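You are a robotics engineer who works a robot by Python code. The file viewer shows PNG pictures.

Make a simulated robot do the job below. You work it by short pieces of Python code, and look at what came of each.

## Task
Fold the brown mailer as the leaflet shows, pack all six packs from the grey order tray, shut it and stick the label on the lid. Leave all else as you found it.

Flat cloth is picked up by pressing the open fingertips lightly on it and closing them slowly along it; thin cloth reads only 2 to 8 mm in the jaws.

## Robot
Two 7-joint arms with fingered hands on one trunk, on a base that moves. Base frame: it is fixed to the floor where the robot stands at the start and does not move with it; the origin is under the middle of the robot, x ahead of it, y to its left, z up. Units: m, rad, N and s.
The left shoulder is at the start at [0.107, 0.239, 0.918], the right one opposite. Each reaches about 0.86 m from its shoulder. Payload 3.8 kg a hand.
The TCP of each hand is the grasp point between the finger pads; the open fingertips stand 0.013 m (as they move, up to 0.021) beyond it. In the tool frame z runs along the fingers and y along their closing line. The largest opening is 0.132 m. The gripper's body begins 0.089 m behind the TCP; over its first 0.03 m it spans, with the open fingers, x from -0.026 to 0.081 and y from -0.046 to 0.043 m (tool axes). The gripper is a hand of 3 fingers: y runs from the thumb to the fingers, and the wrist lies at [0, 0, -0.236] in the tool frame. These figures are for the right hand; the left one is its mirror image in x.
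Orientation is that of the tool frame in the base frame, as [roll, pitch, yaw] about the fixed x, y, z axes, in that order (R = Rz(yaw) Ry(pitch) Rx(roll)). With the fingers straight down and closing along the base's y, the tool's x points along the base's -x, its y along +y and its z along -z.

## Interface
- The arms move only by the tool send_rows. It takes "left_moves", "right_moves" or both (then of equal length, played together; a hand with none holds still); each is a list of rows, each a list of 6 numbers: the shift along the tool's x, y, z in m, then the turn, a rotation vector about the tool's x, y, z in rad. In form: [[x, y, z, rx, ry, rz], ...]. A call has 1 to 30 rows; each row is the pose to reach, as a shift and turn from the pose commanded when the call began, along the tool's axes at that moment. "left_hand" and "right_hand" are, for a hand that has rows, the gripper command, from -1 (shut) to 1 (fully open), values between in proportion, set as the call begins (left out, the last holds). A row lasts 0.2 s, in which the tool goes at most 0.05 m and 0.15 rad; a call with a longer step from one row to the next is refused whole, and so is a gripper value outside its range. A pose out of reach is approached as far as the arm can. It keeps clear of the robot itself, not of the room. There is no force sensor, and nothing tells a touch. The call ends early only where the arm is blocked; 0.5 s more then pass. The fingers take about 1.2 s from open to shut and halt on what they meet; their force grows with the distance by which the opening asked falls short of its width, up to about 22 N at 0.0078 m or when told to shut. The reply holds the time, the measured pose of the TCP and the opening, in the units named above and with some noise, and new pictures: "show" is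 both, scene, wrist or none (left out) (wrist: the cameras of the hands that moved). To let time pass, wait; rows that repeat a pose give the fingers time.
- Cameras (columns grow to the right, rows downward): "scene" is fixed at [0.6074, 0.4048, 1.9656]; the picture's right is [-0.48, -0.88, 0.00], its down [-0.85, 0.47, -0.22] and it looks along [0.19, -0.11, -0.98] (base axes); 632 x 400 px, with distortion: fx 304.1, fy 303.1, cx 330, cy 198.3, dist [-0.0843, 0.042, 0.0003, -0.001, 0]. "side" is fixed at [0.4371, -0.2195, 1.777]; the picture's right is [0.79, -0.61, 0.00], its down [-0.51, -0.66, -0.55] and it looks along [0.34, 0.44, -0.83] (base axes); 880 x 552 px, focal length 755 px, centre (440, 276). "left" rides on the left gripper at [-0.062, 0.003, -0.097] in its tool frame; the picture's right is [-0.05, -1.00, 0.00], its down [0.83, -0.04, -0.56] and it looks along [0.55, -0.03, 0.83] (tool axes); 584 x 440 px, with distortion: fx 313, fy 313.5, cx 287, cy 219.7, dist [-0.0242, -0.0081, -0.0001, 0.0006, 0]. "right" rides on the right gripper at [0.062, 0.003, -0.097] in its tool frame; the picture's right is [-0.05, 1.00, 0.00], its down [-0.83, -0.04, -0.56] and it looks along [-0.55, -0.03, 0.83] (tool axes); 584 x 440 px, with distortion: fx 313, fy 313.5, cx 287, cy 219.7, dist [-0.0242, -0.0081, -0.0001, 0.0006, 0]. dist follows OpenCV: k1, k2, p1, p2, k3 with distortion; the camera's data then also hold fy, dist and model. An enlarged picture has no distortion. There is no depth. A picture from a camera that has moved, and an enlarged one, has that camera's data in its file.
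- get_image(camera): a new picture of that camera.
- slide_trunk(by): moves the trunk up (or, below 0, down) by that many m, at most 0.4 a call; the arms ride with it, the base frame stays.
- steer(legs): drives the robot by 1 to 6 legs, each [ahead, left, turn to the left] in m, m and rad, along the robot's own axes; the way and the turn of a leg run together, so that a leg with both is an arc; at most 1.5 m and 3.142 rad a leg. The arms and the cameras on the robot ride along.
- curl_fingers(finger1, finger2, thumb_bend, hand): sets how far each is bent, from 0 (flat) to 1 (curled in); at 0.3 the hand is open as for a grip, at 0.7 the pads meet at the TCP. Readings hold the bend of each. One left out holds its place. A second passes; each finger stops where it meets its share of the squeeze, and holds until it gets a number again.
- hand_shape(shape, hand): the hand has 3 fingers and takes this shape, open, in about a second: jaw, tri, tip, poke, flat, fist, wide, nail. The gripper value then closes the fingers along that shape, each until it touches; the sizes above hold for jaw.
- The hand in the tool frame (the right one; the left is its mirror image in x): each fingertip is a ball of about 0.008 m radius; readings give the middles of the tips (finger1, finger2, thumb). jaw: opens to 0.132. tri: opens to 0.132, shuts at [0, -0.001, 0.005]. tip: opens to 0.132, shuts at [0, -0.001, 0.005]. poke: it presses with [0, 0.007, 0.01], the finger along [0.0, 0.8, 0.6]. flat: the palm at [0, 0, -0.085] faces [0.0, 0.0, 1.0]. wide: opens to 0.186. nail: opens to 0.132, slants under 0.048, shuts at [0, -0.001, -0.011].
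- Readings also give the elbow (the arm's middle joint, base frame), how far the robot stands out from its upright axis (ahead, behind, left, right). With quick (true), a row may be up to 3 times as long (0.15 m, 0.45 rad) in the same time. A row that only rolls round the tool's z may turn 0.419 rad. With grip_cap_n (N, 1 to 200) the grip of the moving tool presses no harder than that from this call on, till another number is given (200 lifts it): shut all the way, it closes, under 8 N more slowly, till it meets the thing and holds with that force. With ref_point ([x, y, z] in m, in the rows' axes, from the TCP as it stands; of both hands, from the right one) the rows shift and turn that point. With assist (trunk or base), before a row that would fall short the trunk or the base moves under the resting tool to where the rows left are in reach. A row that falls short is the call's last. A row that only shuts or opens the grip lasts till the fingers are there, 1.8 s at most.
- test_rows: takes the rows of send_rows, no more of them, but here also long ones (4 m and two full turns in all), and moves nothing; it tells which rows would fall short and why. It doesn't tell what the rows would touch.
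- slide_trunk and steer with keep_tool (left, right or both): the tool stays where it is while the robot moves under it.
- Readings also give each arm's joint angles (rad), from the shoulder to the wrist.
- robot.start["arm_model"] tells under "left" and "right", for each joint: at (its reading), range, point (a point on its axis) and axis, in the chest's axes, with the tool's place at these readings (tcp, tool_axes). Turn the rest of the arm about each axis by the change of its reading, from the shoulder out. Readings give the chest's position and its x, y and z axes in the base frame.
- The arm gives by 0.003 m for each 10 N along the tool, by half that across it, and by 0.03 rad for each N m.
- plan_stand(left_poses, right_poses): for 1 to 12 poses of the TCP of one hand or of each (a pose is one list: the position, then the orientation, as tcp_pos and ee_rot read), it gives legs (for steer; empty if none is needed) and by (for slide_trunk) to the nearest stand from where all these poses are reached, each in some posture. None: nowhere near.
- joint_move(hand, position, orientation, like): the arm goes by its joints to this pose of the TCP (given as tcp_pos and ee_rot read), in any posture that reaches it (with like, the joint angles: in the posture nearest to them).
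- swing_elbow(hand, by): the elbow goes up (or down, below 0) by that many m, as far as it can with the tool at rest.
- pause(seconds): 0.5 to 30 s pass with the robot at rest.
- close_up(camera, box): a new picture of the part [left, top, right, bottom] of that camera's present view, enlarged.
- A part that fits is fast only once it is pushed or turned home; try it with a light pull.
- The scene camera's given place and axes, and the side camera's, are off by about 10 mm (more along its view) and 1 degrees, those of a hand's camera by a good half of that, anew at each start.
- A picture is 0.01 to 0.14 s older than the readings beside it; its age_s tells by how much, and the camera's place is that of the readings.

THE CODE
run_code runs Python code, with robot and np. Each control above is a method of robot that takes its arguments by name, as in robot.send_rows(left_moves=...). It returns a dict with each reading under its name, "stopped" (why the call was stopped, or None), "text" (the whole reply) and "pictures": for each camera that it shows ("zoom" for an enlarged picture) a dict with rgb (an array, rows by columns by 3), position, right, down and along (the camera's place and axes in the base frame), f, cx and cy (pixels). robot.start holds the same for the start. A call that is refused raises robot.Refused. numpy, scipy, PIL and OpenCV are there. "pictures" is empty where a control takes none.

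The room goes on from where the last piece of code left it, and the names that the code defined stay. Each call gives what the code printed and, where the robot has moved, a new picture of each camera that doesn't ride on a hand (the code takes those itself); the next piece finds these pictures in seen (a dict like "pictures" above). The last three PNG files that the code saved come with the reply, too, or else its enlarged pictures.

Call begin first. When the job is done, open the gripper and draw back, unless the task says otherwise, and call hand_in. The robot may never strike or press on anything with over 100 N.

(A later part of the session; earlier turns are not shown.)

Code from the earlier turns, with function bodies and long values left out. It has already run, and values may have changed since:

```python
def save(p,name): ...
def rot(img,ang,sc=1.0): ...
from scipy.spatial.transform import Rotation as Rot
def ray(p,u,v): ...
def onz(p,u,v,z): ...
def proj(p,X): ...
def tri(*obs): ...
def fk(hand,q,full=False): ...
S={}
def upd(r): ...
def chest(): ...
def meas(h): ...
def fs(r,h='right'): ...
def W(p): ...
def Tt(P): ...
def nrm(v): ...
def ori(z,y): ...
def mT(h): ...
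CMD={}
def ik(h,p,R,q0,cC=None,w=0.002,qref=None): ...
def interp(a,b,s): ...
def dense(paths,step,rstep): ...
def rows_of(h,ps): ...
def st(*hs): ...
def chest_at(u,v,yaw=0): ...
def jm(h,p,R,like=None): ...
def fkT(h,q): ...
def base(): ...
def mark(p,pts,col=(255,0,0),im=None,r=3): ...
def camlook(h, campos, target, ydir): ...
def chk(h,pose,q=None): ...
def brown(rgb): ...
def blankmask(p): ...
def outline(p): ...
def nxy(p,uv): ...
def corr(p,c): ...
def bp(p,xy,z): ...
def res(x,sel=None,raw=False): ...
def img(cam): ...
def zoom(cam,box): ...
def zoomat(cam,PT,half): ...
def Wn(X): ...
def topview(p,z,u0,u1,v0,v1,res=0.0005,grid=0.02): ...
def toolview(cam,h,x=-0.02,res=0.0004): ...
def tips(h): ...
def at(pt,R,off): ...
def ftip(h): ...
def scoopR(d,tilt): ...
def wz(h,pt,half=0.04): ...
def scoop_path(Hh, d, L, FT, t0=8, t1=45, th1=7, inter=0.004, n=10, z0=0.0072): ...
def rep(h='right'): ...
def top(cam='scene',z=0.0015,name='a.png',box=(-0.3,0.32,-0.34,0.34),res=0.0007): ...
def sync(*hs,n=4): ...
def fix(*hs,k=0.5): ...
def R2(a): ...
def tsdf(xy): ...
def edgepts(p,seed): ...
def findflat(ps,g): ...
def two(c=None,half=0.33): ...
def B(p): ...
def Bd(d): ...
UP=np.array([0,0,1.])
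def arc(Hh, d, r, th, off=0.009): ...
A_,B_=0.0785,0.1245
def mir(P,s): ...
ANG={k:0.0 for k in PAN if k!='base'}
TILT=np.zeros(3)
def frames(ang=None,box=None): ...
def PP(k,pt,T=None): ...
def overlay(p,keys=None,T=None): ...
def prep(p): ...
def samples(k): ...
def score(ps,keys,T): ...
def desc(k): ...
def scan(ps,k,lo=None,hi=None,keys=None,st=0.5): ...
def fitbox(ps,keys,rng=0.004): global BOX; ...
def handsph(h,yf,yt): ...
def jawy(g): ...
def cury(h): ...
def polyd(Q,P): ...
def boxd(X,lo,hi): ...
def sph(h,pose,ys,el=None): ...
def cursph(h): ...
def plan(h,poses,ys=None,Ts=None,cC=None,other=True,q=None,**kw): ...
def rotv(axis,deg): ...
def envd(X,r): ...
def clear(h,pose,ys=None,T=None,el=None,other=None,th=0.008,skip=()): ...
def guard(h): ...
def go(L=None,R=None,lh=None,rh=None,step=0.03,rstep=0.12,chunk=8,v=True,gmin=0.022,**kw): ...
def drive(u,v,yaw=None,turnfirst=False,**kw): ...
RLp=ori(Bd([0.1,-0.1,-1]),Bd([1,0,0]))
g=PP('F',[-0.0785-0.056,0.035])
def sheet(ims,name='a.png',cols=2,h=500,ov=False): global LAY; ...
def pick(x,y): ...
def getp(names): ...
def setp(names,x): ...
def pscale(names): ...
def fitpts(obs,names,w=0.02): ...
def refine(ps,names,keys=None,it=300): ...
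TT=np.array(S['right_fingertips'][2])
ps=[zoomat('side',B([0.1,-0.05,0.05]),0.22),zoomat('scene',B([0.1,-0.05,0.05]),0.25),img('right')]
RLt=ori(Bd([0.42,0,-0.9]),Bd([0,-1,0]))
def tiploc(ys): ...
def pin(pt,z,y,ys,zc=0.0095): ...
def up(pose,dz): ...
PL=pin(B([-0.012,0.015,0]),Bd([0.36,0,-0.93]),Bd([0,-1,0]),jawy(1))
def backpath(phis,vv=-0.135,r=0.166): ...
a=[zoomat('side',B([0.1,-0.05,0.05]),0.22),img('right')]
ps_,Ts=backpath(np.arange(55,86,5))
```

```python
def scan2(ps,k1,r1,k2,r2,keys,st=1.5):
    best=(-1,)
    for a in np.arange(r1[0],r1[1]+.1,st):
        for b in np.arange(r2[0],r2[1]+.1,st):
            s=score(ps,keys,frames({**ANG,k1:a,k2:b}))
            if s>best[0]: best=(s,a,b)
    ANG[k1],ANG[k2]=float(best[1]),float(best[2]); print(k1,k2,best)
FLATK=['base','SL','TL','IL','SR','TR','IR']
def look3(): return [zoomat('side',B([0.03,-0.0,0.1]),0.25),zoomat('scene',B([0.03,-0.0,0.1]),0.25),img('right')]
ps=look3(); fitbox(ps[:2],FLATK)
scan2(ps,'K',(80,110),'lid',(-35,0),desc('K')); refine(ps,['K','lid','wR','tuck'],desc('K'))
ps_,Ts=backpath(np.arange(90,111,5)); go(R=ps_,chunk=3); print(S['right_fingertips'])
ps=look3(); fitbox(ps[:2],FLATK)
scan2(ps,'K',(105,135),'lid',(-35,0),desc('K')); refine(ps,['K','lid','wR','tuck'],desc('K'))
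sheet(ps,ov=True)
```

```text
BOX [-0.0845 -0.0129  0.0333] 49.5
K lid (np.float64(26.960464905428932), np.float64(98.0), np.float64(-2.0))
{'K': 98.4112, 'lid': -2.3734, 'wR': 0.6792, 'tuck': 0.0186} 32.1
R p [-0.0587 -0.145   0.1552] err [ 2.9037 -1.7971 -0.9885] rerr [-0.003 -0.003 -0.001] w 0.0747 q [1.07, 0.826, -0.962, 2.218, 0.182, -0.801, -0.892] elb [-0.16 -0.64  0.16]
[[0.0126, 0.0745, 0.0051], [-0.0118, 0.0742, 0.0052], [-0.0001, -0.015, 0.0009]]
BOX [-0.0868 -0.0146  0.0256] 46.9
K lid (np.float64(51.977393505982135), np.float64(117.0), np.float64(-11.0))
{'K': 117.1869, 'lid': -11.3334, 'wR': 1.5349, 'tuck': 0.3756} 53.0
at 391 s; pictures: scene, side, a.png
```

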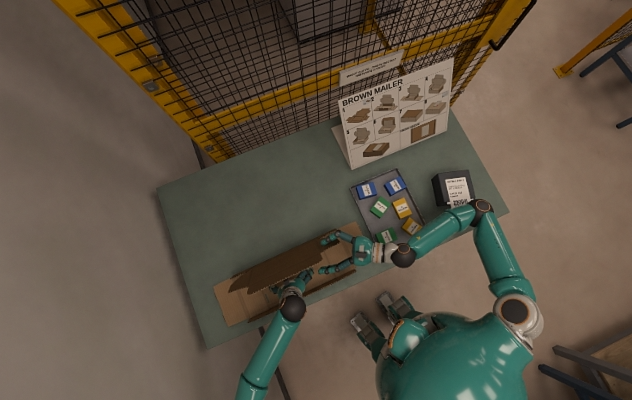

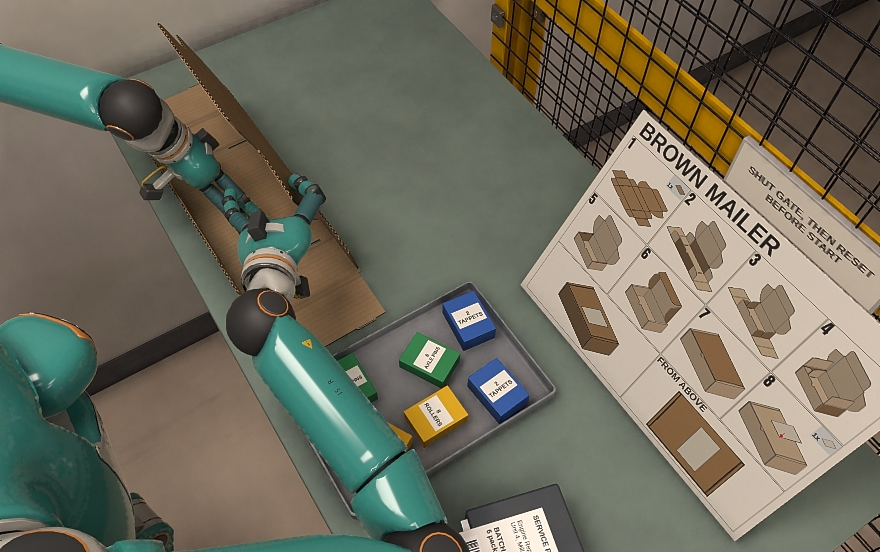

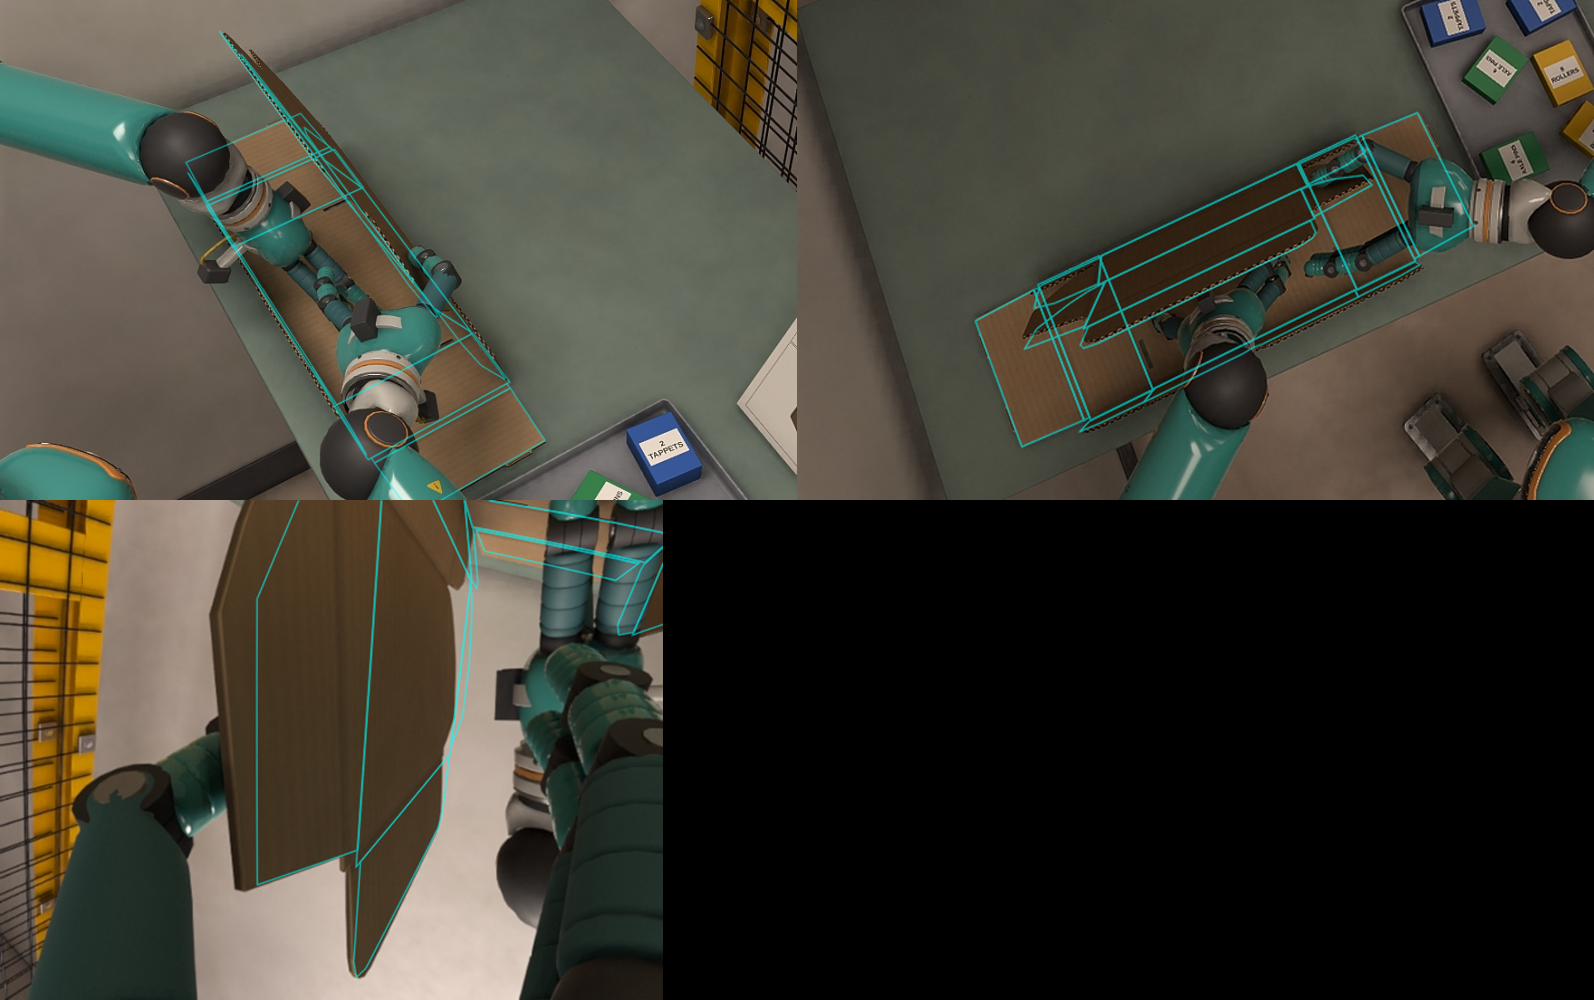

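```python
fitpts([('wR',(0.218,-0.1775),(214,613)),('wR',(0.275,-0.1775),(240,888)),('wL',(0.275,0.1775),(222,32),(1023,334)),('tuck',(0.365,0.105),(1083,343),(249,50)),('eKL',(0.134,0.1965),(455,588)),('lid',(0.304,-0.1145),(341,868))],['K','lid','wR','tuck'])
scan(ps,'F',70,95,st=0.5)
sheet(ps,ov=True)
PL2=pin(B([-0.012,0.017,0]),Bd([0.57,0,-0.82]),Bd([0,-1,0]),jawy(1)); print(PL2[0]+tiploc(jawy(1))@PL2[1].T, tips('left'))
T2=frames({**ANG,'K':131,'lid':-9})
plan('left',[PL2],jawy(1),Ts=[T2],th=0.025,skip=('table','base'))
ps_,Ts=backpath([118,128]); plan('right',ps_,Ts=[T2,T2],other=sph('left',PL2,jawy(1),Tt(S['left_elbow'])),th=0.025,skip=('wR','lid'))
```

```text
{'K': 97.4686, 'lid': 17.2271, 'wR': 4.0254, 'tuck': -14.5636} res [ 3.   3.1 27.3  7.5  4.8 25.9  5.9  4.8]
F 84.0 q 21.2/12.6; [[-0.0873 -0.0718  0.0232]
 [-0.107  -0.0723  0.0095]
 [-0.0962  0.0768  0.0095]] [[-0.1017 -0.0757  0.0082]
 [-0.0803 -0.0743  0.016 ]
 [-0.0994  0.0737  0.0095]]
0 [-0.099  0.002  0.017] q [ 1.1  1.2 -1.   2.2  0.8 -1.1 -0.5]  el [-0.43  0.23  0.24] {'cam>F': 24, 'tP>F': 18, 'fP>F': 6, 'fM>F': 23, 'palm>F': 6, 'dummy>lid': 3, 'ttip>SL': 25}
0 [-0.086 -0.146  0.146] q [ 1.   0.8 -1.   2.3  0.1 -0.8 -0.9]  el [-0.17 -0.64  0.15] {}
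1 [-0.11  -0.148  0.13 ] q [ 1.   0.8 -1.1  2.3 -0.1 -0.9 -1. ]  el [-0.17 -0.64  0.14] {'arm>disp': 23, 'ftip>F': 3, 'fM>F': 10, 'fD>F': 1, 'ftip>eFR': 8, 'fM>eFR': 6, 'fD>eFR': 2, 'fP>eFR': 22}
at 391 s; pictures: a.png
```

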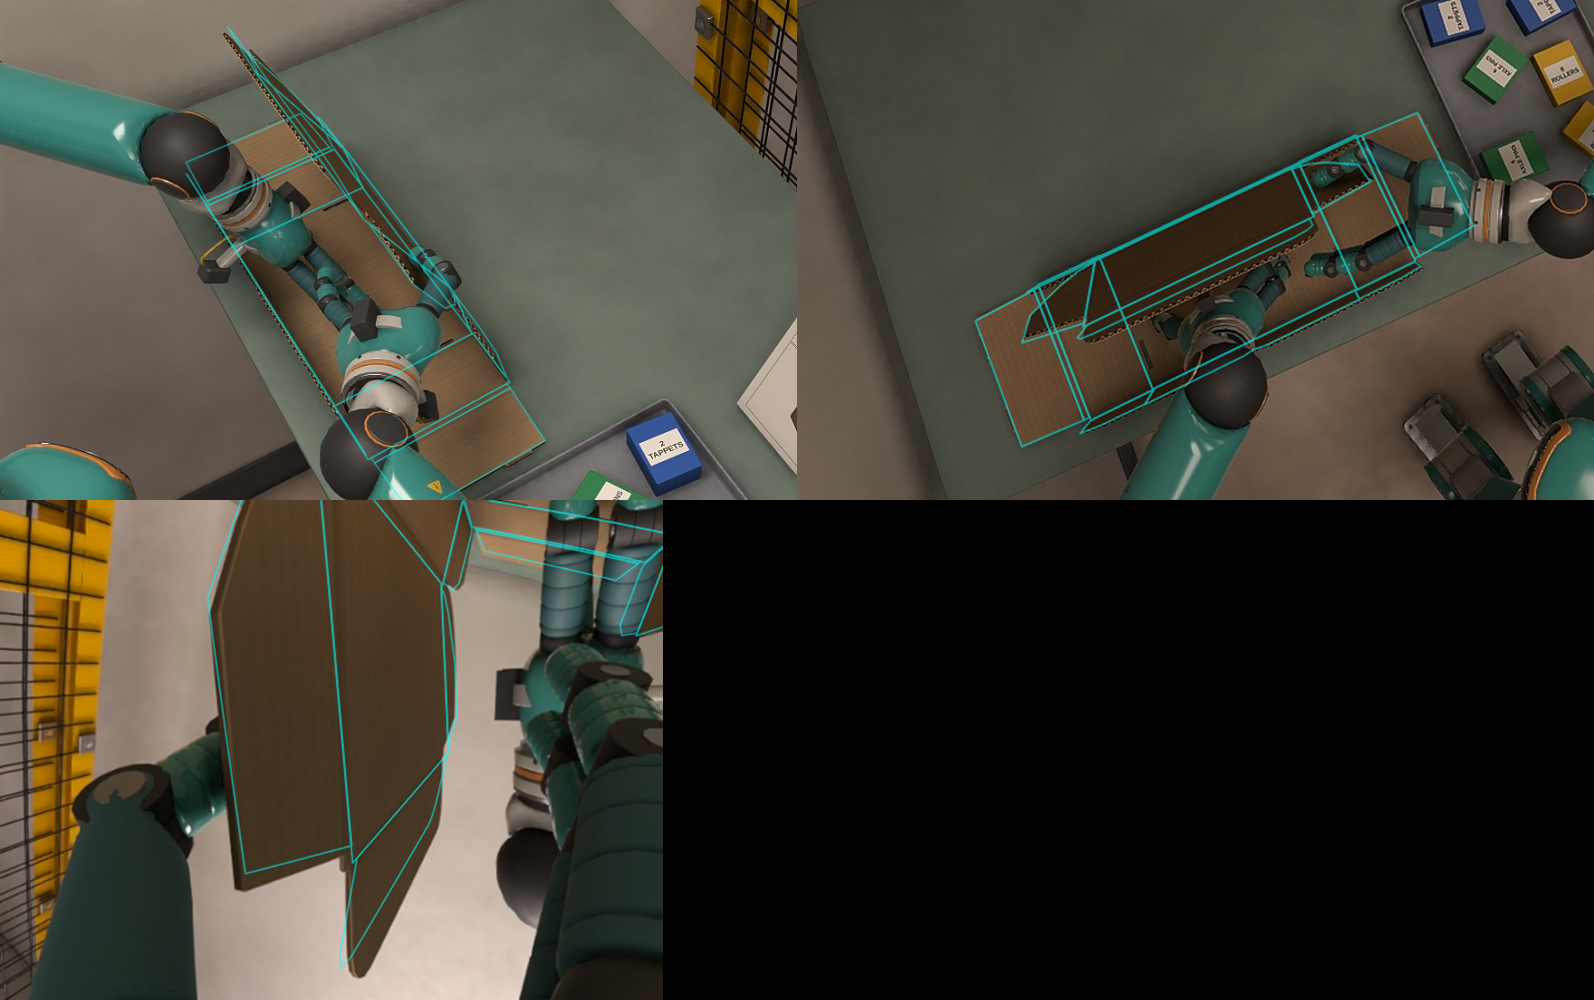

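```python
fitpts([('wR',(0.218,-0.1775),(214,613)),('wR',(0.275,-0.1775),(240,888)),('wL',(0.275,0.1775),(249,50),(1023,334)),('tuck',(0.365,0.105),(1083,343),(222,32)),('eKL',(0.134,0.1965),(455,588)),('lid',(0.304,-0.1145),(341,868))],['K','lid','wR','tuck','pitch','u'])
TILT[:]=0
fitpts([('wR',(0.218,-0.1775),(214,613)),('wR',(0.275,-0.1775),(240,888)),('wL',(0.275,0.1775),(249,50),(1023,334)),('tuck',(0.365,0.105),(1083,343),(222,32)),('eKL',(0.134,0.1965),(455,588)),('lid',(0.304,-0.1145),(341,868))],['K','lid','wR','tuck'])
fitbox(ps[:2],FLATK,0.002)
sheet(ps,ov=True)
```

```text
{'K': 124.9016, 'lid': -40.8338, 'wR': 5.2024, 'tuck': 2.97, 'pitch': -0.4234, 'u': -0.0369} res [2.2 1.7 1.5 4.9 1.3 2.1 1.1 2.5]
{'K': 125.0848, 'lid': -6.7809, 'wR': 8.6288, 'tuck': -7.5879} res [21.9 19.2 14.4  3.9  5.3 14.5 27.5 18.4]
BOX [-0.0357 -0.0147 -0.0078] 19.9
at 391 s; pictures: a.png
```

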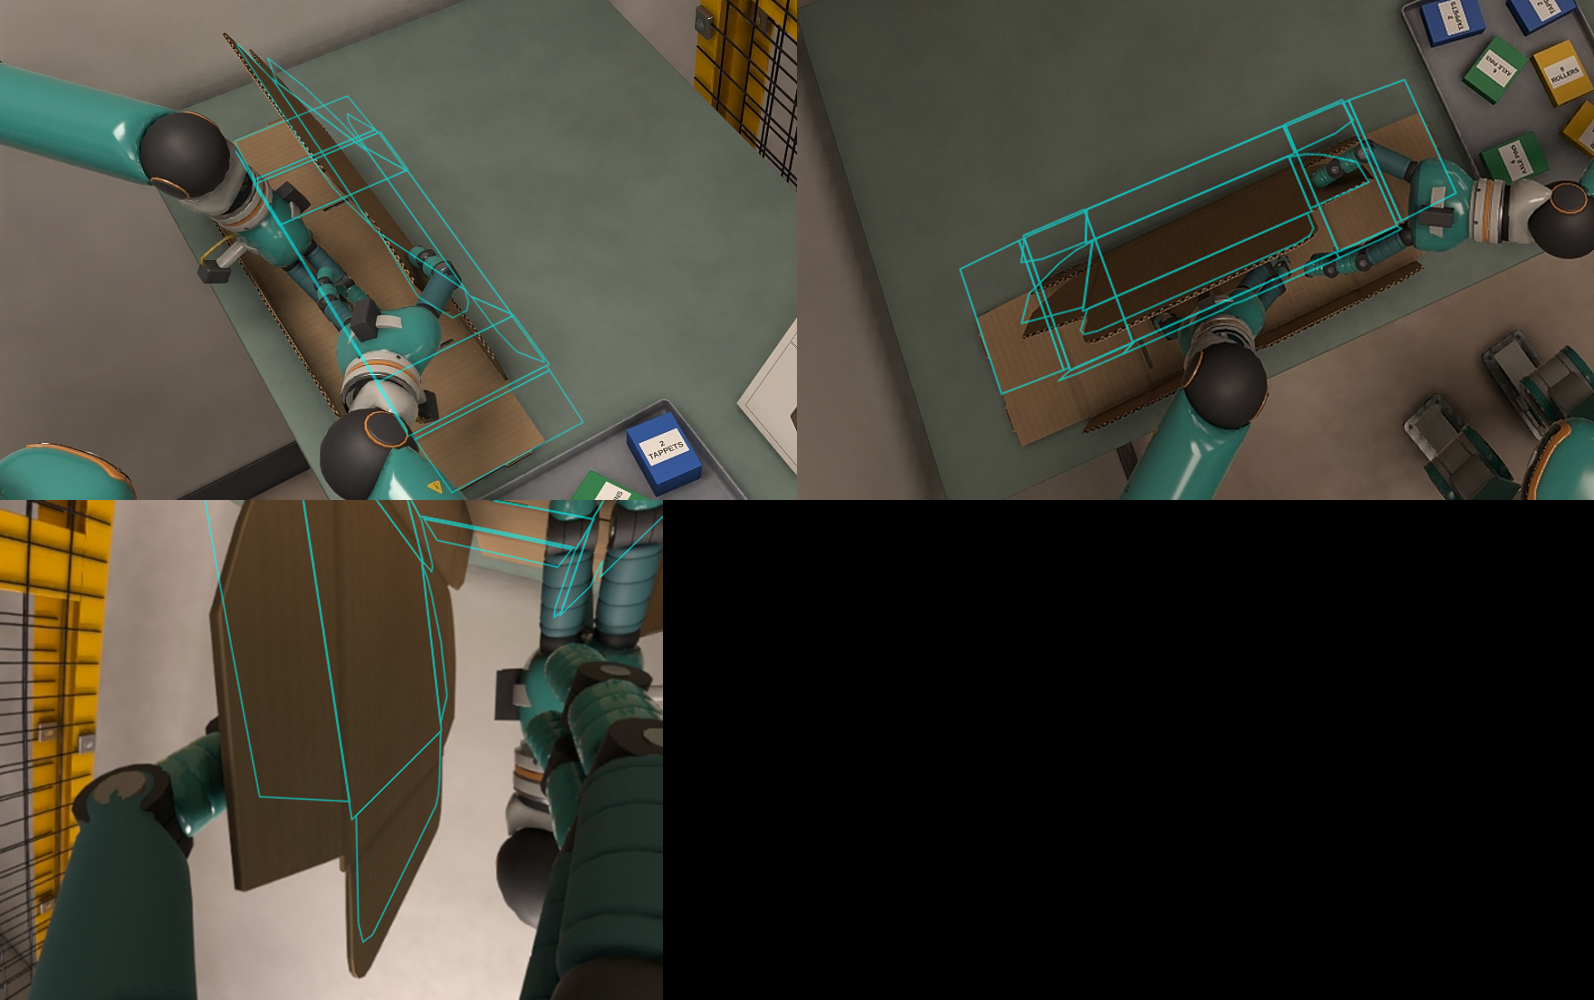

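```python
BOX=np.array([-0.0868,-0.0146,0.0256]); TILT[:]=0; ANG.update(K=112,lid=-5,wR=0,tuck=0)
fitpts([('wR',(0.218,-0.1775),(214,613)),('wR',(0.275,-0.1775),(240,888)),('wL',(0.275,0.1775),(249,50),(1023,334)),('tuck',(0.365,0.105),(1083,343),(222,32)),('eKL',(0.134,0.1965),(455,588)),('lid',(0.304,-0.1145),(341,868))],['K','lid','wR','tuck'])
sheet(ps,ov=True)
```

```text
{'K': 96.7158, 'lid': 16.5485, 'wR': 6.9422, 'tuck': -3.2302} res [3.  3.4 1.8 4.8 1.6 1.7 5.6 2.9]
at 391 s; pictures: a.png
```

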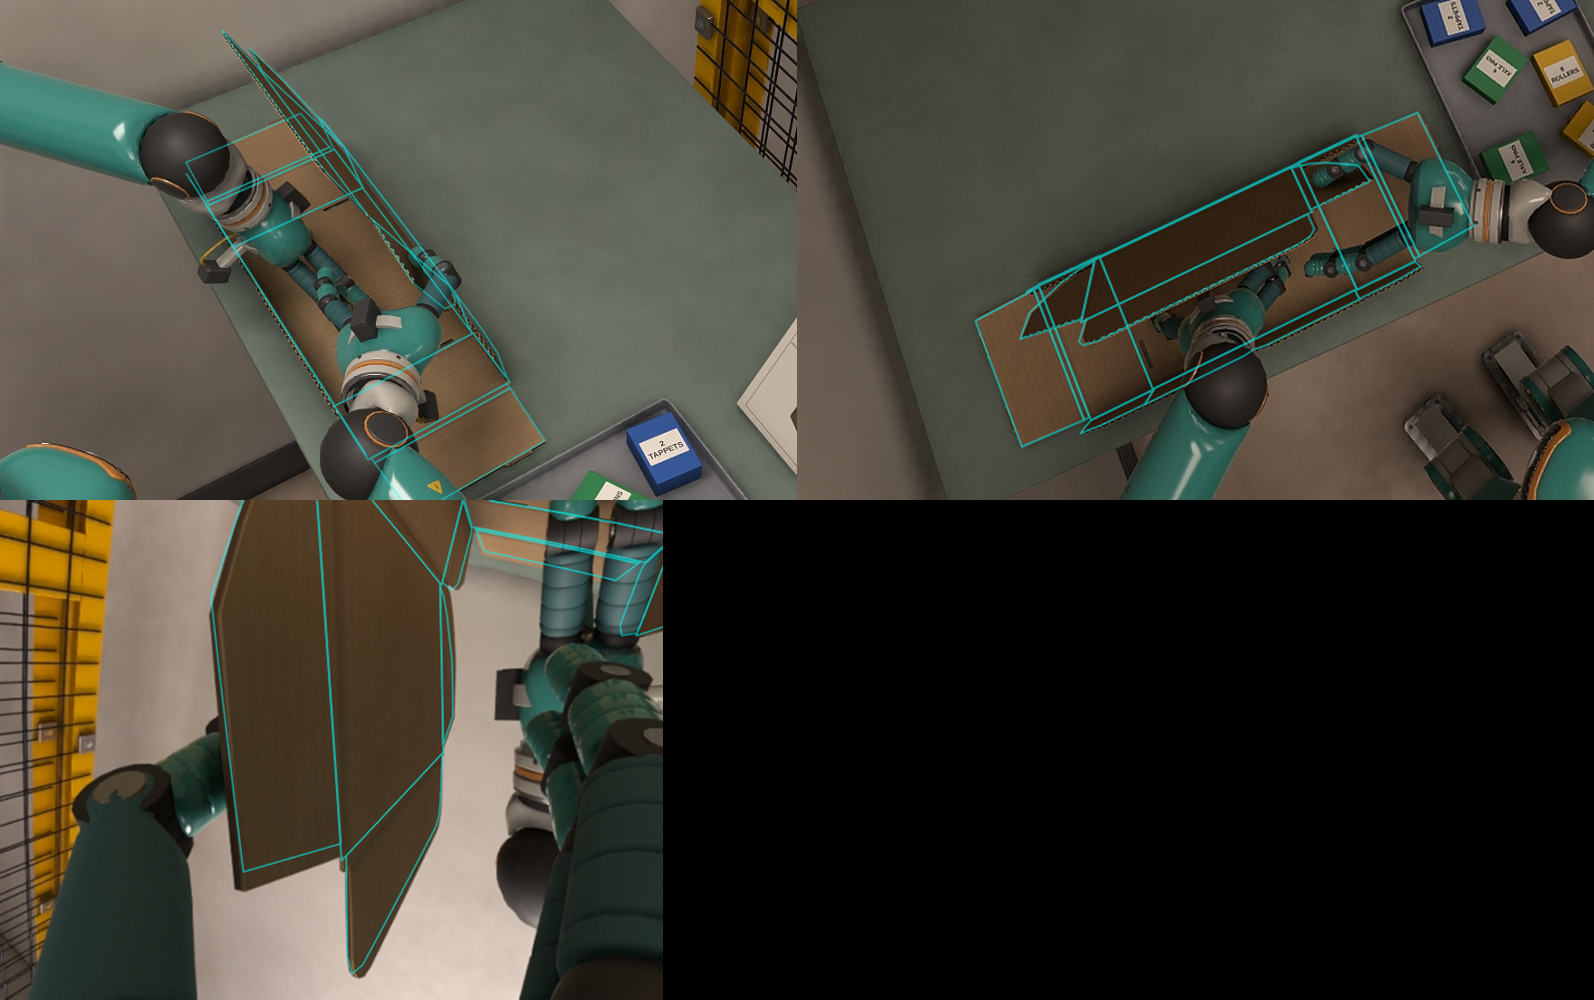

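```python
def backpath(phis,vv=-0.135,r=0.166):
    out=[];Ts=[]
    for ph in phis:
        c=arc(B([A_,vv,0.001]),Bd([-1,0,0]),r,ph); xs=[8,63,110,140]
        z=nrm(np.interp(ph,xs,[0.33,0.55,0.524,0.22])*Bd([1,0,0])+np.interp(ph,xs,[0.64,0.76,0.82,0.93])*Bd([0,1,0])+np.interp(ph,xs,[-0.69,-0.36,-0.223,-0.25])*UP)
        lead=16.5; th=ph-0.59*lead-3; a=np.radians(th+lead-np.interp(ph,[110,125],[30,0])); n=Bd([-np.sin(a),0,np.cos(a)])
        out.append(at(c,ori(z,n),TT)); Ts.append(frames({**ANG,'K':th,'lid':lead}))
    return out,Ts
PL3=pin(B([0.0,0.236,0]),Bd([0.0,-0.2,-0.98]),Bd([-1,0,0]),jawy(0.8))
ps_,Ts=backpath([70,90,110,120,130,140]); print(CMD['right'][0],Rot.from_matrix(CMD['right'][1].T@ps_[2][1]).as_rotvec())
plan('left',[up(PL3,0.1)]+[PL3]*6,jawy(0.8),Ts=[Ts[0]]+Ts,th=0.02,skip=('table','IL'))
plan('right',ps_,(0.04,-0.0128),Ts=Ts,other=False,th=0.025,skip=('wR',))
```

```text
[-0.0616 -0.1432  0.1562] [0.007  0.001  0.3374]
0 [-0.093  0.221  0.115] q [ 1.3  1.2 -0.7  1.2  1.6 -1.8 -3. ] E0.028 el [-0.39  0.22  0.28] {}
1 [-0.093  0.221  0.015] q [ 1.2  1.2 -0.8  1.2  1.6 -1.6 -3. ] E0.034 el [-0.4   0.22  0.25] {'ftip>SL': 20, 'ftip>TL': 14}
2 [-0.093  0.221  0.015] q [ 1.2  1.2 -0.8  1.2  1.6 -1.6 -3. ] E0.034 el [-0.4   0.22  0.25] {'ftip>SL': 20, 'ftip>TL': 14}
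3 [-0.093  0.221  0.015] q [ 1.2  1.2 -0.8  1.2  1.6 -1.6 -3. ] E0.034 el [-0.4   0.22  0.25] {'ftip>SL': 20, 'ftip>TL': 14}
4 [-0.093  0.221  0.015] q [ 1.2  1.2 -0.8  1.2  1.6 -1.6 -3. ] E0.034 el [-0.4   0.22  0.25] {'ftip>SL': 20, 'ftip>TL': 14}
5 [-0.093  0.221  0.015] q [ 1.2  1.2 -0.8  1.2  1.6 -1.6 -3. ] E0.034 el [-0.4   0.22  0.25] {'ftip>SL': 20, 'ftip>TL': 14}
6 [-0.093  0.221  0.015] q [ 1.2  1.2 -0.8  1.2  1.6 -1.6 -3. ] E0.034 el [-0.4   0.22  0.25] {'ftip>SL': 20, 'ftip>TL': 14}
0 [ 0.053 -0.14   0.163] q [ 1.   0.6 -0.6  1.8  0.6 -0.9 -0.4]  el [-0.16 -0.59  0.13] {'arm>disp': 8, 'ftip>lid': 17, 'ttip>lid': 10, 'tD>lid': 20, 'ftip>tuck': 24}
1 [-0.006 -0.141  0.172] q [ 1.   0.7 -0.7  2.1  0.5 -0.9 -0.5]  el [-0.17 -0.61  0.14] {'arm>disp': 15, 'ftip>lid': 21, 'ttip>lid': 10, 'tD>lid': 20}
2 [-0.065 -0.144  0.16 ] q [ 1.   0.7 -0.8  2.2  0.2 -0.9 -0.7]  el [-0.18 -0.63  0.13] {'arm>disp': 13, 'ttip>lid': 10, 'tD>lid': 20}
3 [-0.091 -0.148  0.143] q [ 1.1  0.9 -1.   2.3  0.2 -0.7 -1. ]  el [-0.16 -0.65  0.18] {'ttip>lid': 9, 'tD>lid': 19}
4 [-0.114 -0.151  0.125] q [ 1.2  1.  -1.2  2.3  0.1 -0.5 -1.2]  el [-0.16 -0.67  0.2 ] {'fD>F': 24, 'ttip>lid': 9, 'tD>lid': 18, 'fM>eFR': 13, 'fD>eFR': 17, 'fP>eFR': 22}
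5 [-0.134 -0.154  0.105] q [ 1.2  1.  -1.3  2.2  0.  -0.4 -1.3]  el [-0.16 -0.67  0.21] {'ftip>F': 3, 'fD>F': 10, 'ttip>lid': 9, 'tD>lid': 18, 'ftip>eFR': 0, 'fM>eFR': -8, 'fD>eFR': -2, 'fP>eFR': 4}
at 391 s; pictures: none, as the robot has not moved
```

```python
def backpath(phis,vv=-0.135,r=0.166):
    out=[];Ts=[]
    for ph in phis:
        c=arc(B([A_,vv,0.001]),Bd([-1,0,0]),np.interp(ph,[110,135],[r,r+0.012]),ph); xs=[8,63,110,140]
        z=nrm(np.interp(ph,xs,[0.33,0.55,0.524,0.25])*Bd([1,0,0])+np.interp(ph,xs,[0.64,0.76,0.82,0.92])*Bd([0,1,0])+np.interp(ph,xs,[-0.69,-0.36,-0.223,-0.28])*UP)
        lead=16.5; th=ph-0.59*lead-3; a=np.radians(ph-9); n=Bd([-np.sin(a),0,np.cos(a)])
        out.append(at(c,ori(z,n),TT)); Ts.append(frames({**ANG,'K':th,'lid':lead}))
    return out,Ts
PL3=pin(B([0.0,0.246,0]),Bd([0.0,-0.2,-0.98]),Bd([1,0,0]),jawy(0.8))
ps_,Ts=backpath([70,90,110,120,130,140]); print(CMD['right'][0],Rot.from_matrix(CMD['right'][1].T@ps_[2][1]).as_rotvec())
plan('left',[up(PL3,0.1)]+[PL3]*6,jawy(0.8),Ts=[Ts[0]]+Ts,th=0.03,skip=('table','IL','SL','TL'))
plan('right',ps_,(0.025,-0.0128),Ts=Ts,other=False,th=0.025,skip=('wR',))
ps_,Ts=backpath(np.arange(105,59,-5)); go(R=ps_,chunk=4)
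upd(robot.pause(seconds=1))
ps=look3(); ANG.update(K=60,lid=0,wR=0,tuck=0); fitbox(ps[:2],FLATK,0.002)
scan2(ps,'K',(50,75),'lid',(-10,12),desc('K')); refine(ps,['K','lid','wR','tuck'],desc('K'))
sheet(ps,ov=True)
```

```text
[-0.0616 -0.1432  0.1562] [0.0067 0.0022 0.0015]
0 [-0.093  0.231  0.115] q [ 1.4  1.2 -0.8  1.1  1.6 -1.8 -0. ]  el [-0.39  0.22  0.29] {}
1 [-0.093  0.231  0.015] q [ 1.2  1.1 -0.8  1.   1.6 -1.6 -0.1]  el [-0.39  0.22  0.25] {}
2 [-0.093  0.231  0.015] q [ 1.2  1.1 -0.8  1.   1.6 -1.6 -0.1]  el [-0.39  0.22  0.25] {}
3 [-0.093  0.231  0.015] q [ 1.2  1.1 -0.8  1.   1.6 -1.6 -0.1]  el [-0.39  0.22  0.25] {'ftip>eKL': 29, 'cam>wL': 27}
4 [-0.093  0.231  0.015] q [ 1.2  1.1 -0.8  1.   1.6 -1.6 -0.1]  el [-0.39  0.22  0.25] {'ftip>eKL': 29, 'cam>wL': 8}
5 [-0.093  0.231  0.015] q [ 1.2  1.1 -0.8  1.   1.6 -1.6 -0.1]  el [-0.39  0.22  0.25] {'ftip>eKL': 28, 'fD>eKL': 30, 'cam>wL': 10}
6 [-0.093  0.231  0.015] q [ 1.2  1.1 -0.8  1.   1.6 -1.6 -0.1]  el [-0.39  0.22  0.25] {'ftip>eKL': 28, 'cam>wL': 29}
0 [ 0.05  -0.139  0.159] q [ 1.1  0.7 -0.8  1.9  0.6 -0.8 -0.6]  el [-0.15 -0.6   0.16] {'ftip>lid': 15, 'ttip>lid': 10, 'tD>lid': 20}
1 [-0.008 -0.142  0.167] q [ 1.1  0.8 -0.8  2.1  0.4 -0.8 -0.8]  el [-0.16 -0.62  0.16] {'ftip>lid': 19, 'ttip>lid': 10, 'tD>lid': 19}
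2 [-0.065 -0.145  0.156] q [ 1.   0.8 -0.9  2.2  0.2 -0.8 -0.9]  el [-0.17 -0.64  0.15] {'ftip>lid': 22, 'ttip>lid': 10, 'tD>lid': 19}
3 [-0.094 -0.148  0.148] q [ 1.1  0.9 -1.   2.3  0.2 -0.7 -1. ]  el [-0.16 -0.65  0.17] {'ftip>lid': 24, 'ttip>lid': 9, 'tD>lid': 19}
4 [-0.122 -0.15   0.135] q [ 1.1  0.9 -1.1  2.3  0.2 -0.6 -1.1]  el [-0.16 -0.66  0.19] {'ttip>lid': 9, 'tD>lid': 18}
5 [-0.145 -0.153  0.114] q [ 1.1  1.  -1.2  2.3  0.2 -0.5 -1.2]  el [-0.16 -0.67  0.2 ] {'ftip>F': 16, 'fD>F': 17, 'ttip>lid': 9, 'tD>lid': 18, 'fM>eFR': 6, 'ftip>eFR': 13, 'fD>eFR': 5, 'fP>eFR': 22}
R p [ 0.0786 -0.1385  0.1467] err [ 1.1284 -0.0068 -0.7458] rerr [-0.001 -0.004 -0.004] w 0.0733 q [1.14, 0.681, -0.75, 1.728, 0.71, -0.756, -0.532] elb [-0.15 -0.59  0.16]
BOX [-0.0871 -0.0142  0.0228] 51.8
K lid (np.float64(49.68408894059244), np.float64(60.5), np.float64(0.5))
{'K': 61.5157, 'lid': -2.072, 'wR': 2.8088, 'tuck': 4.4889} 56.3
at 397 s; pictures: scene, side, a.png
```

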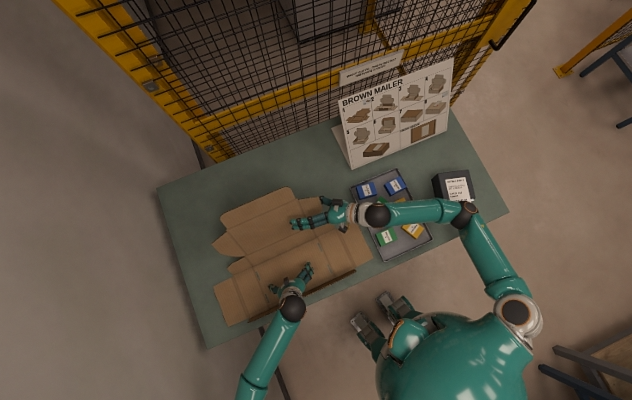

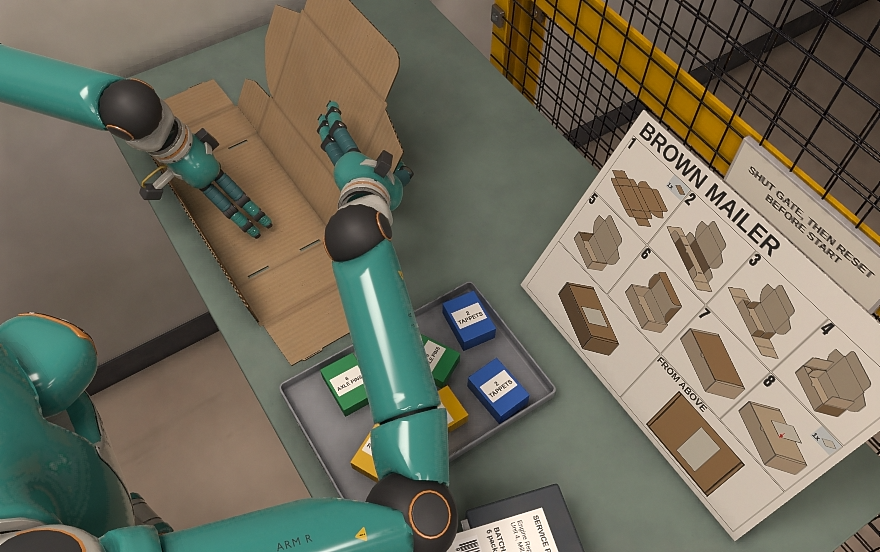

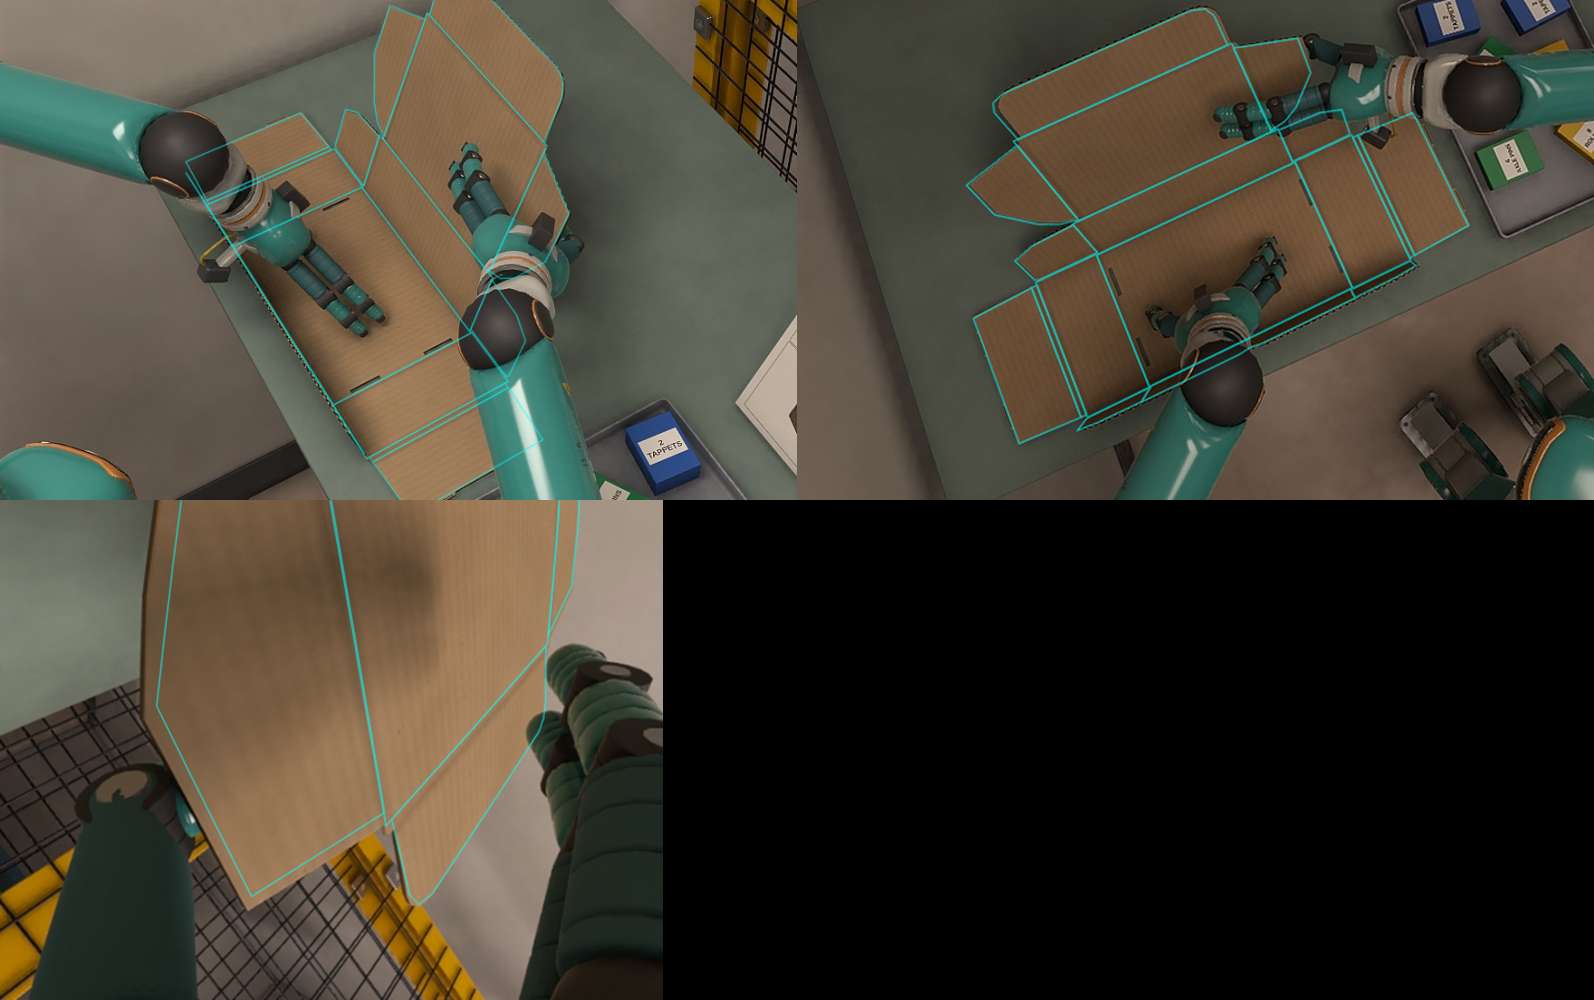

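```python
go(L=up(PL,0.12),step=0.02); fix('left')
PL3=pin(B([0.0,0.246,0]),Bd([0.0,-0.2,-0.98]),Bd([1,0,0]),jawy(0.8))
go(L=up(PL3,0.11),lh=0.8,chunk=5); fix('left')
go(L=up(PL3,0.02),step=0.02,v=False); fix('left')
go(L=up(PL3,-0.005),step=0.006); print(tips('left'))
r=upd(robot.curl_fingers(finger1=0.58,finger2=0.58,hand='right')); r=upd(robot.pause(seconds=1.5)); fs(r)
ps_,Ts=backpath(np.arange(65,126,5)); go(R=ps_,chunk=4); print(S['right_fingertips'])
ps=look3()+[img('left')]; ANG.update(K=112,lid=16,wR=5,tuck=0); fitbox(ps[:2],FLATK,0.004)
scan2(ps,'K',(100,120),'lid',(10,24),desc('K')); refine(ps,['K','lid','wR','tuck'],desc('K'))
sheet(ps,ov=True)
```

```text
L p [-0.0965 -0.0004  0.1365] err [-0.4682 -0.1982  0.622 ] rerr [-0.003  0.     0.002] w 0.1315 q [1.398, 1.199, -0.892, 2.035, 1.384, -1.501, -0.625] elb [-0.38  0.22  0.3 ]
L p [-0.094   0.2338  0.1238] err [-1.2658  2.0487 -1.3199] rerr [-0.003 -0.     0.002] w 0.1197 q [1.393, 1.216, -0.878, 1.049, 1.679, -1.742, -0.042] elb [-0.39  0.22  0.3 ]
L p [-0.0931  0.2304  0.0152] err [-0.364  -1.386   5.0801] rerr [ 0.002 -0.007  0.002] w 0.1196 q [1.216, 1.152, -0.915, 1.054, 1.649, -1.531, -0.079] elb [-0.39  0.22  0.26]
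[[-0.0255  0.2199  0.0141]
 [-0.0257  0.2434  0.009 ]
 [-0.1619  0.2275  0.0091]]
None fingers [0.57, 0.57, 0.65] [[0.0116, 0.0296, 0.0061], [-0.0119, 0.0299, 0.0068], [0.0002, -0.0126, 0.0017]] 0.0295
R p [-0.1066 -0.1483  0.14  ] err [ 2.2301  0.2403 -1.9301] rerr [-0.001  0.    -0.   ] w 0.0305 q [1.115, 0.916, -1.089, 2.297, 0.18, -0.696, -1.037] elb [-0.16 -0.65  0.19]
[[0.0116, 0.0296, 0.0061], [-0.0119, 0.0299, 0.0068], [-0.0001, -0.0145, 0.0015]]
BOX [-0.0914 -0.0156 -0.0102] 47.9
K lid (np.float64(50.64691971334533), np.float64(115.0), np.float64(10.0))
{'K': 116.1675, 'lid': 9.0319, 'wR': 2.4904, 'tuck': -1.3839} 66.0
at 412 s; pictures: scene, side, a.png
```

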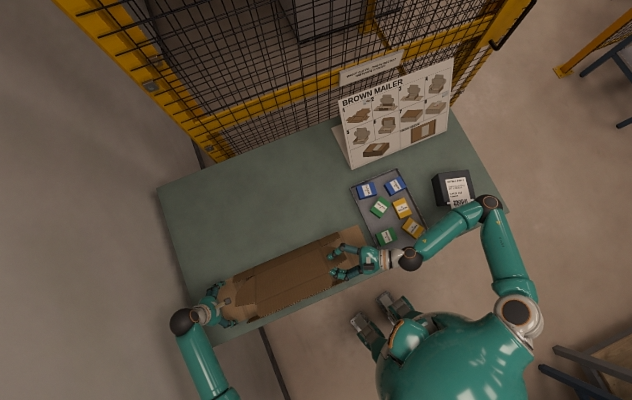

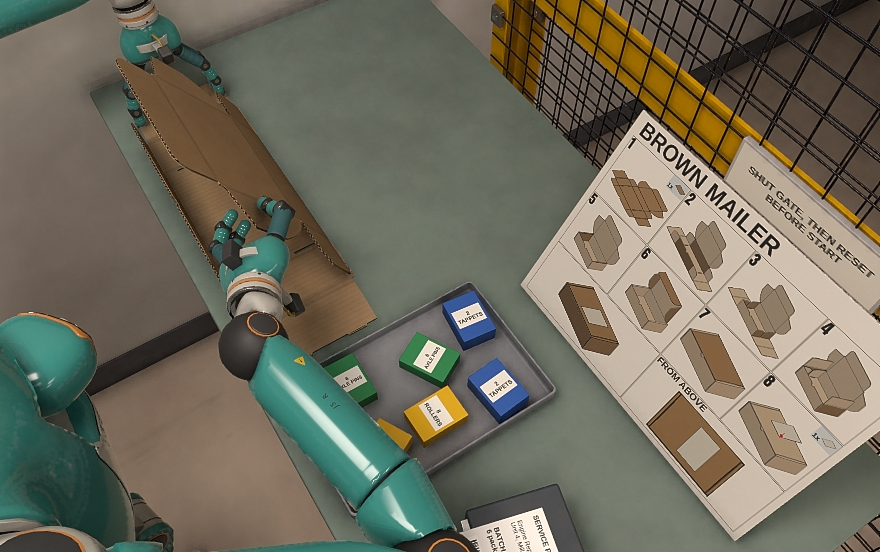

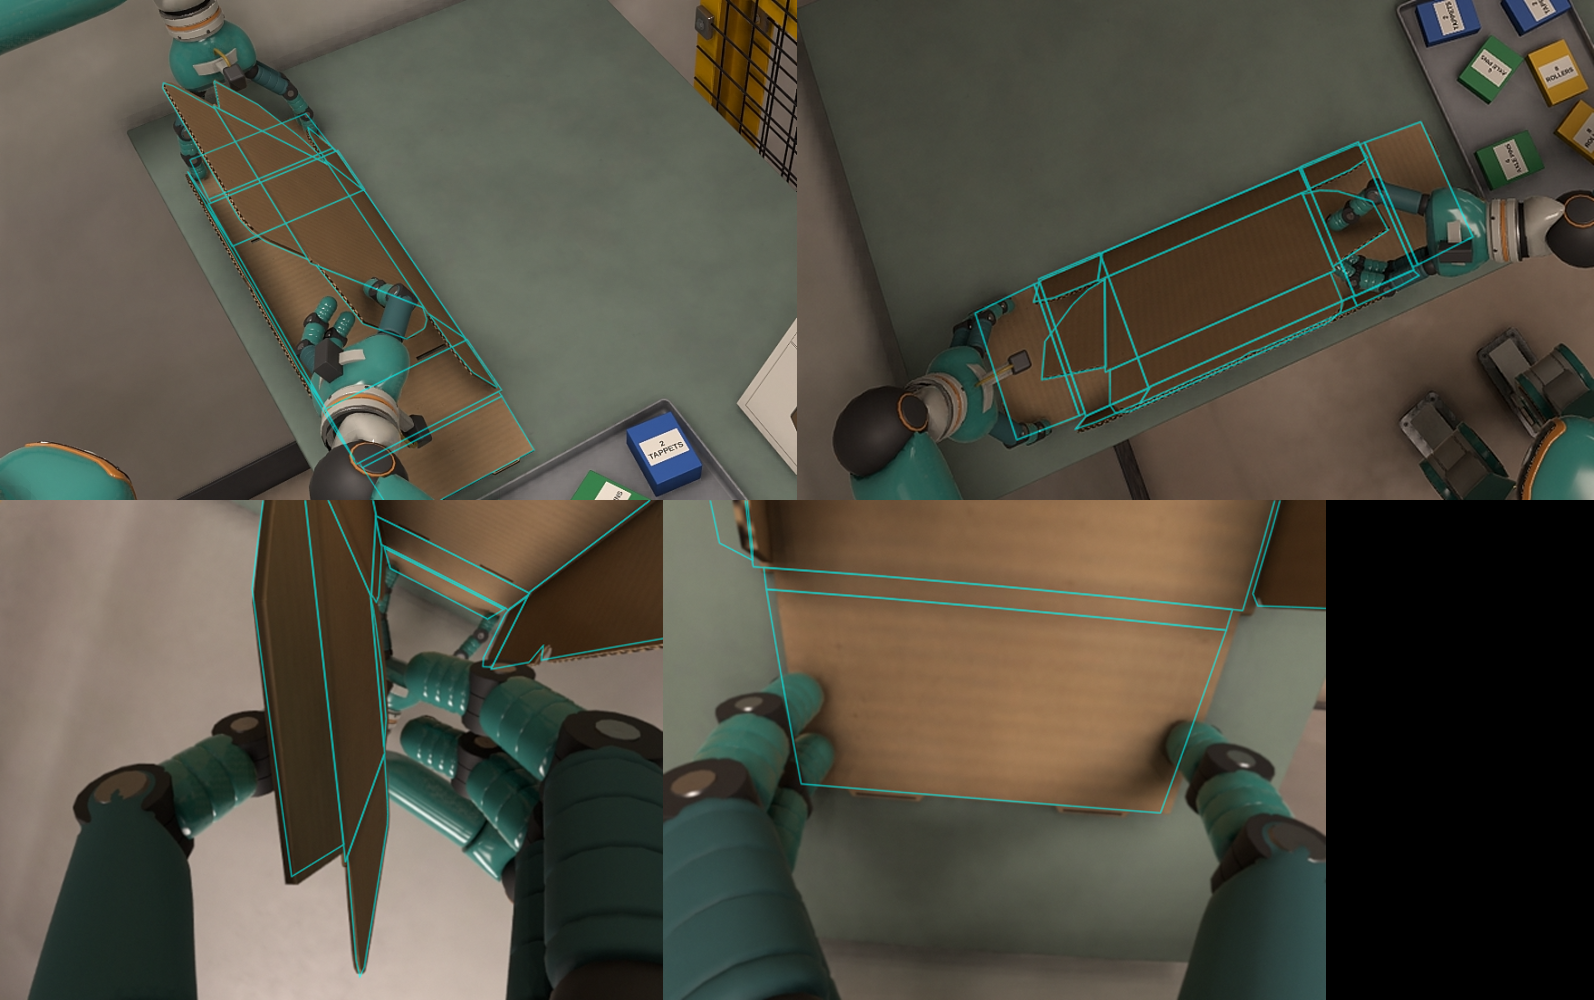

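```python
ps_,Ts=backpath([128,132,135]); go(R=ps_,chunk=4)
ps=look3(); ANG.update(K=126,lid=10); fitbox(ps[:2],FLATK,0.002); scan2(ps,'K',(118,134),'lid',(4,18),desc('K'))
ps_,Ts=backpath(np.arange(130,79,-5)); go(R=ps_,chunk=4); upd(robot.pause(seconds=1.5))
ps=look3(); ANG.update(K=86,lid=0,wR=0,tuck=0); fitbox(ps[:2],FLATK,0.002)
scan2(ps,'K',(78,96),'lid',(-6,8),desc('K')); refine(ps,['K','lid','wR','tuck'],desc('K')); scan(ps,'F',74,94)
sheet(ps+[img('left')],ov=True); print(S['right_fingertips'])
```

```text
R p [-0.1431 -0.1524  0.1244] err [ 1.3529 -1.5347 -1.5152] rerr [ 0.003 -0.001 -0.002] w 0.0306 q [1.114, 0.934, -1.164, 2.358, 0.119, -0.679, -1.131] elb [-0.16 -0.66  0.19]
BOX [-0.1003 -0.0161 -0.0411] 46.3
K lid (np.float64(71.55470574782088), np.float64(128.5), np.float64(5.5))
L p [-0.0915  0.231   0.0143] err [ 1.1865 -0.7488  4.1801] rerr [-0.001 -0.003 -0.004] w 0.1184 q [1.218, 1.15, -0.915, 1.051, 1.649, -1.534, -0.086] elb [-0.39  0.22  0.26]
R p [-0.0423 -0.1497  0.1662] err [ 2.1291 -1.47   -0.2729] rerr [ 0.005 -0.002 -0.003] w 0.0296 q [1.033, 0.742, -0.853, 2.208, 0.246, -0.96, -0.735] elb [-0.17 -0.62  0.14]
Traceback (most recent call last):
  File "code66", line 4, in <module>
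    ps_,Ts=backpath(np.arange(130,79,-5)); go(R=ps_,chunk=4); upd(robot.pause(seconds=1.5))
                                           ~~^^^^^^^^^^^^^^^
  File "code51", line 43, in go
    if dd<gmin: st(); raise RuntimeError('guard %s %s %.3f at row %d/%d'%(h,k,dd,i+chunk,n))
                      ^^^^^^^^^^^^^^^^^^^^^^^^^^^^^^^^^^^^^^^^^^^^^^^^^^^^^^^^^^^^^^^^^^^^^^
RuntimeError: guard right disp 0.021 at row 8/11
at 416 s; pictures: scene, side, 515_zoom.png, 516_zoom.png
```

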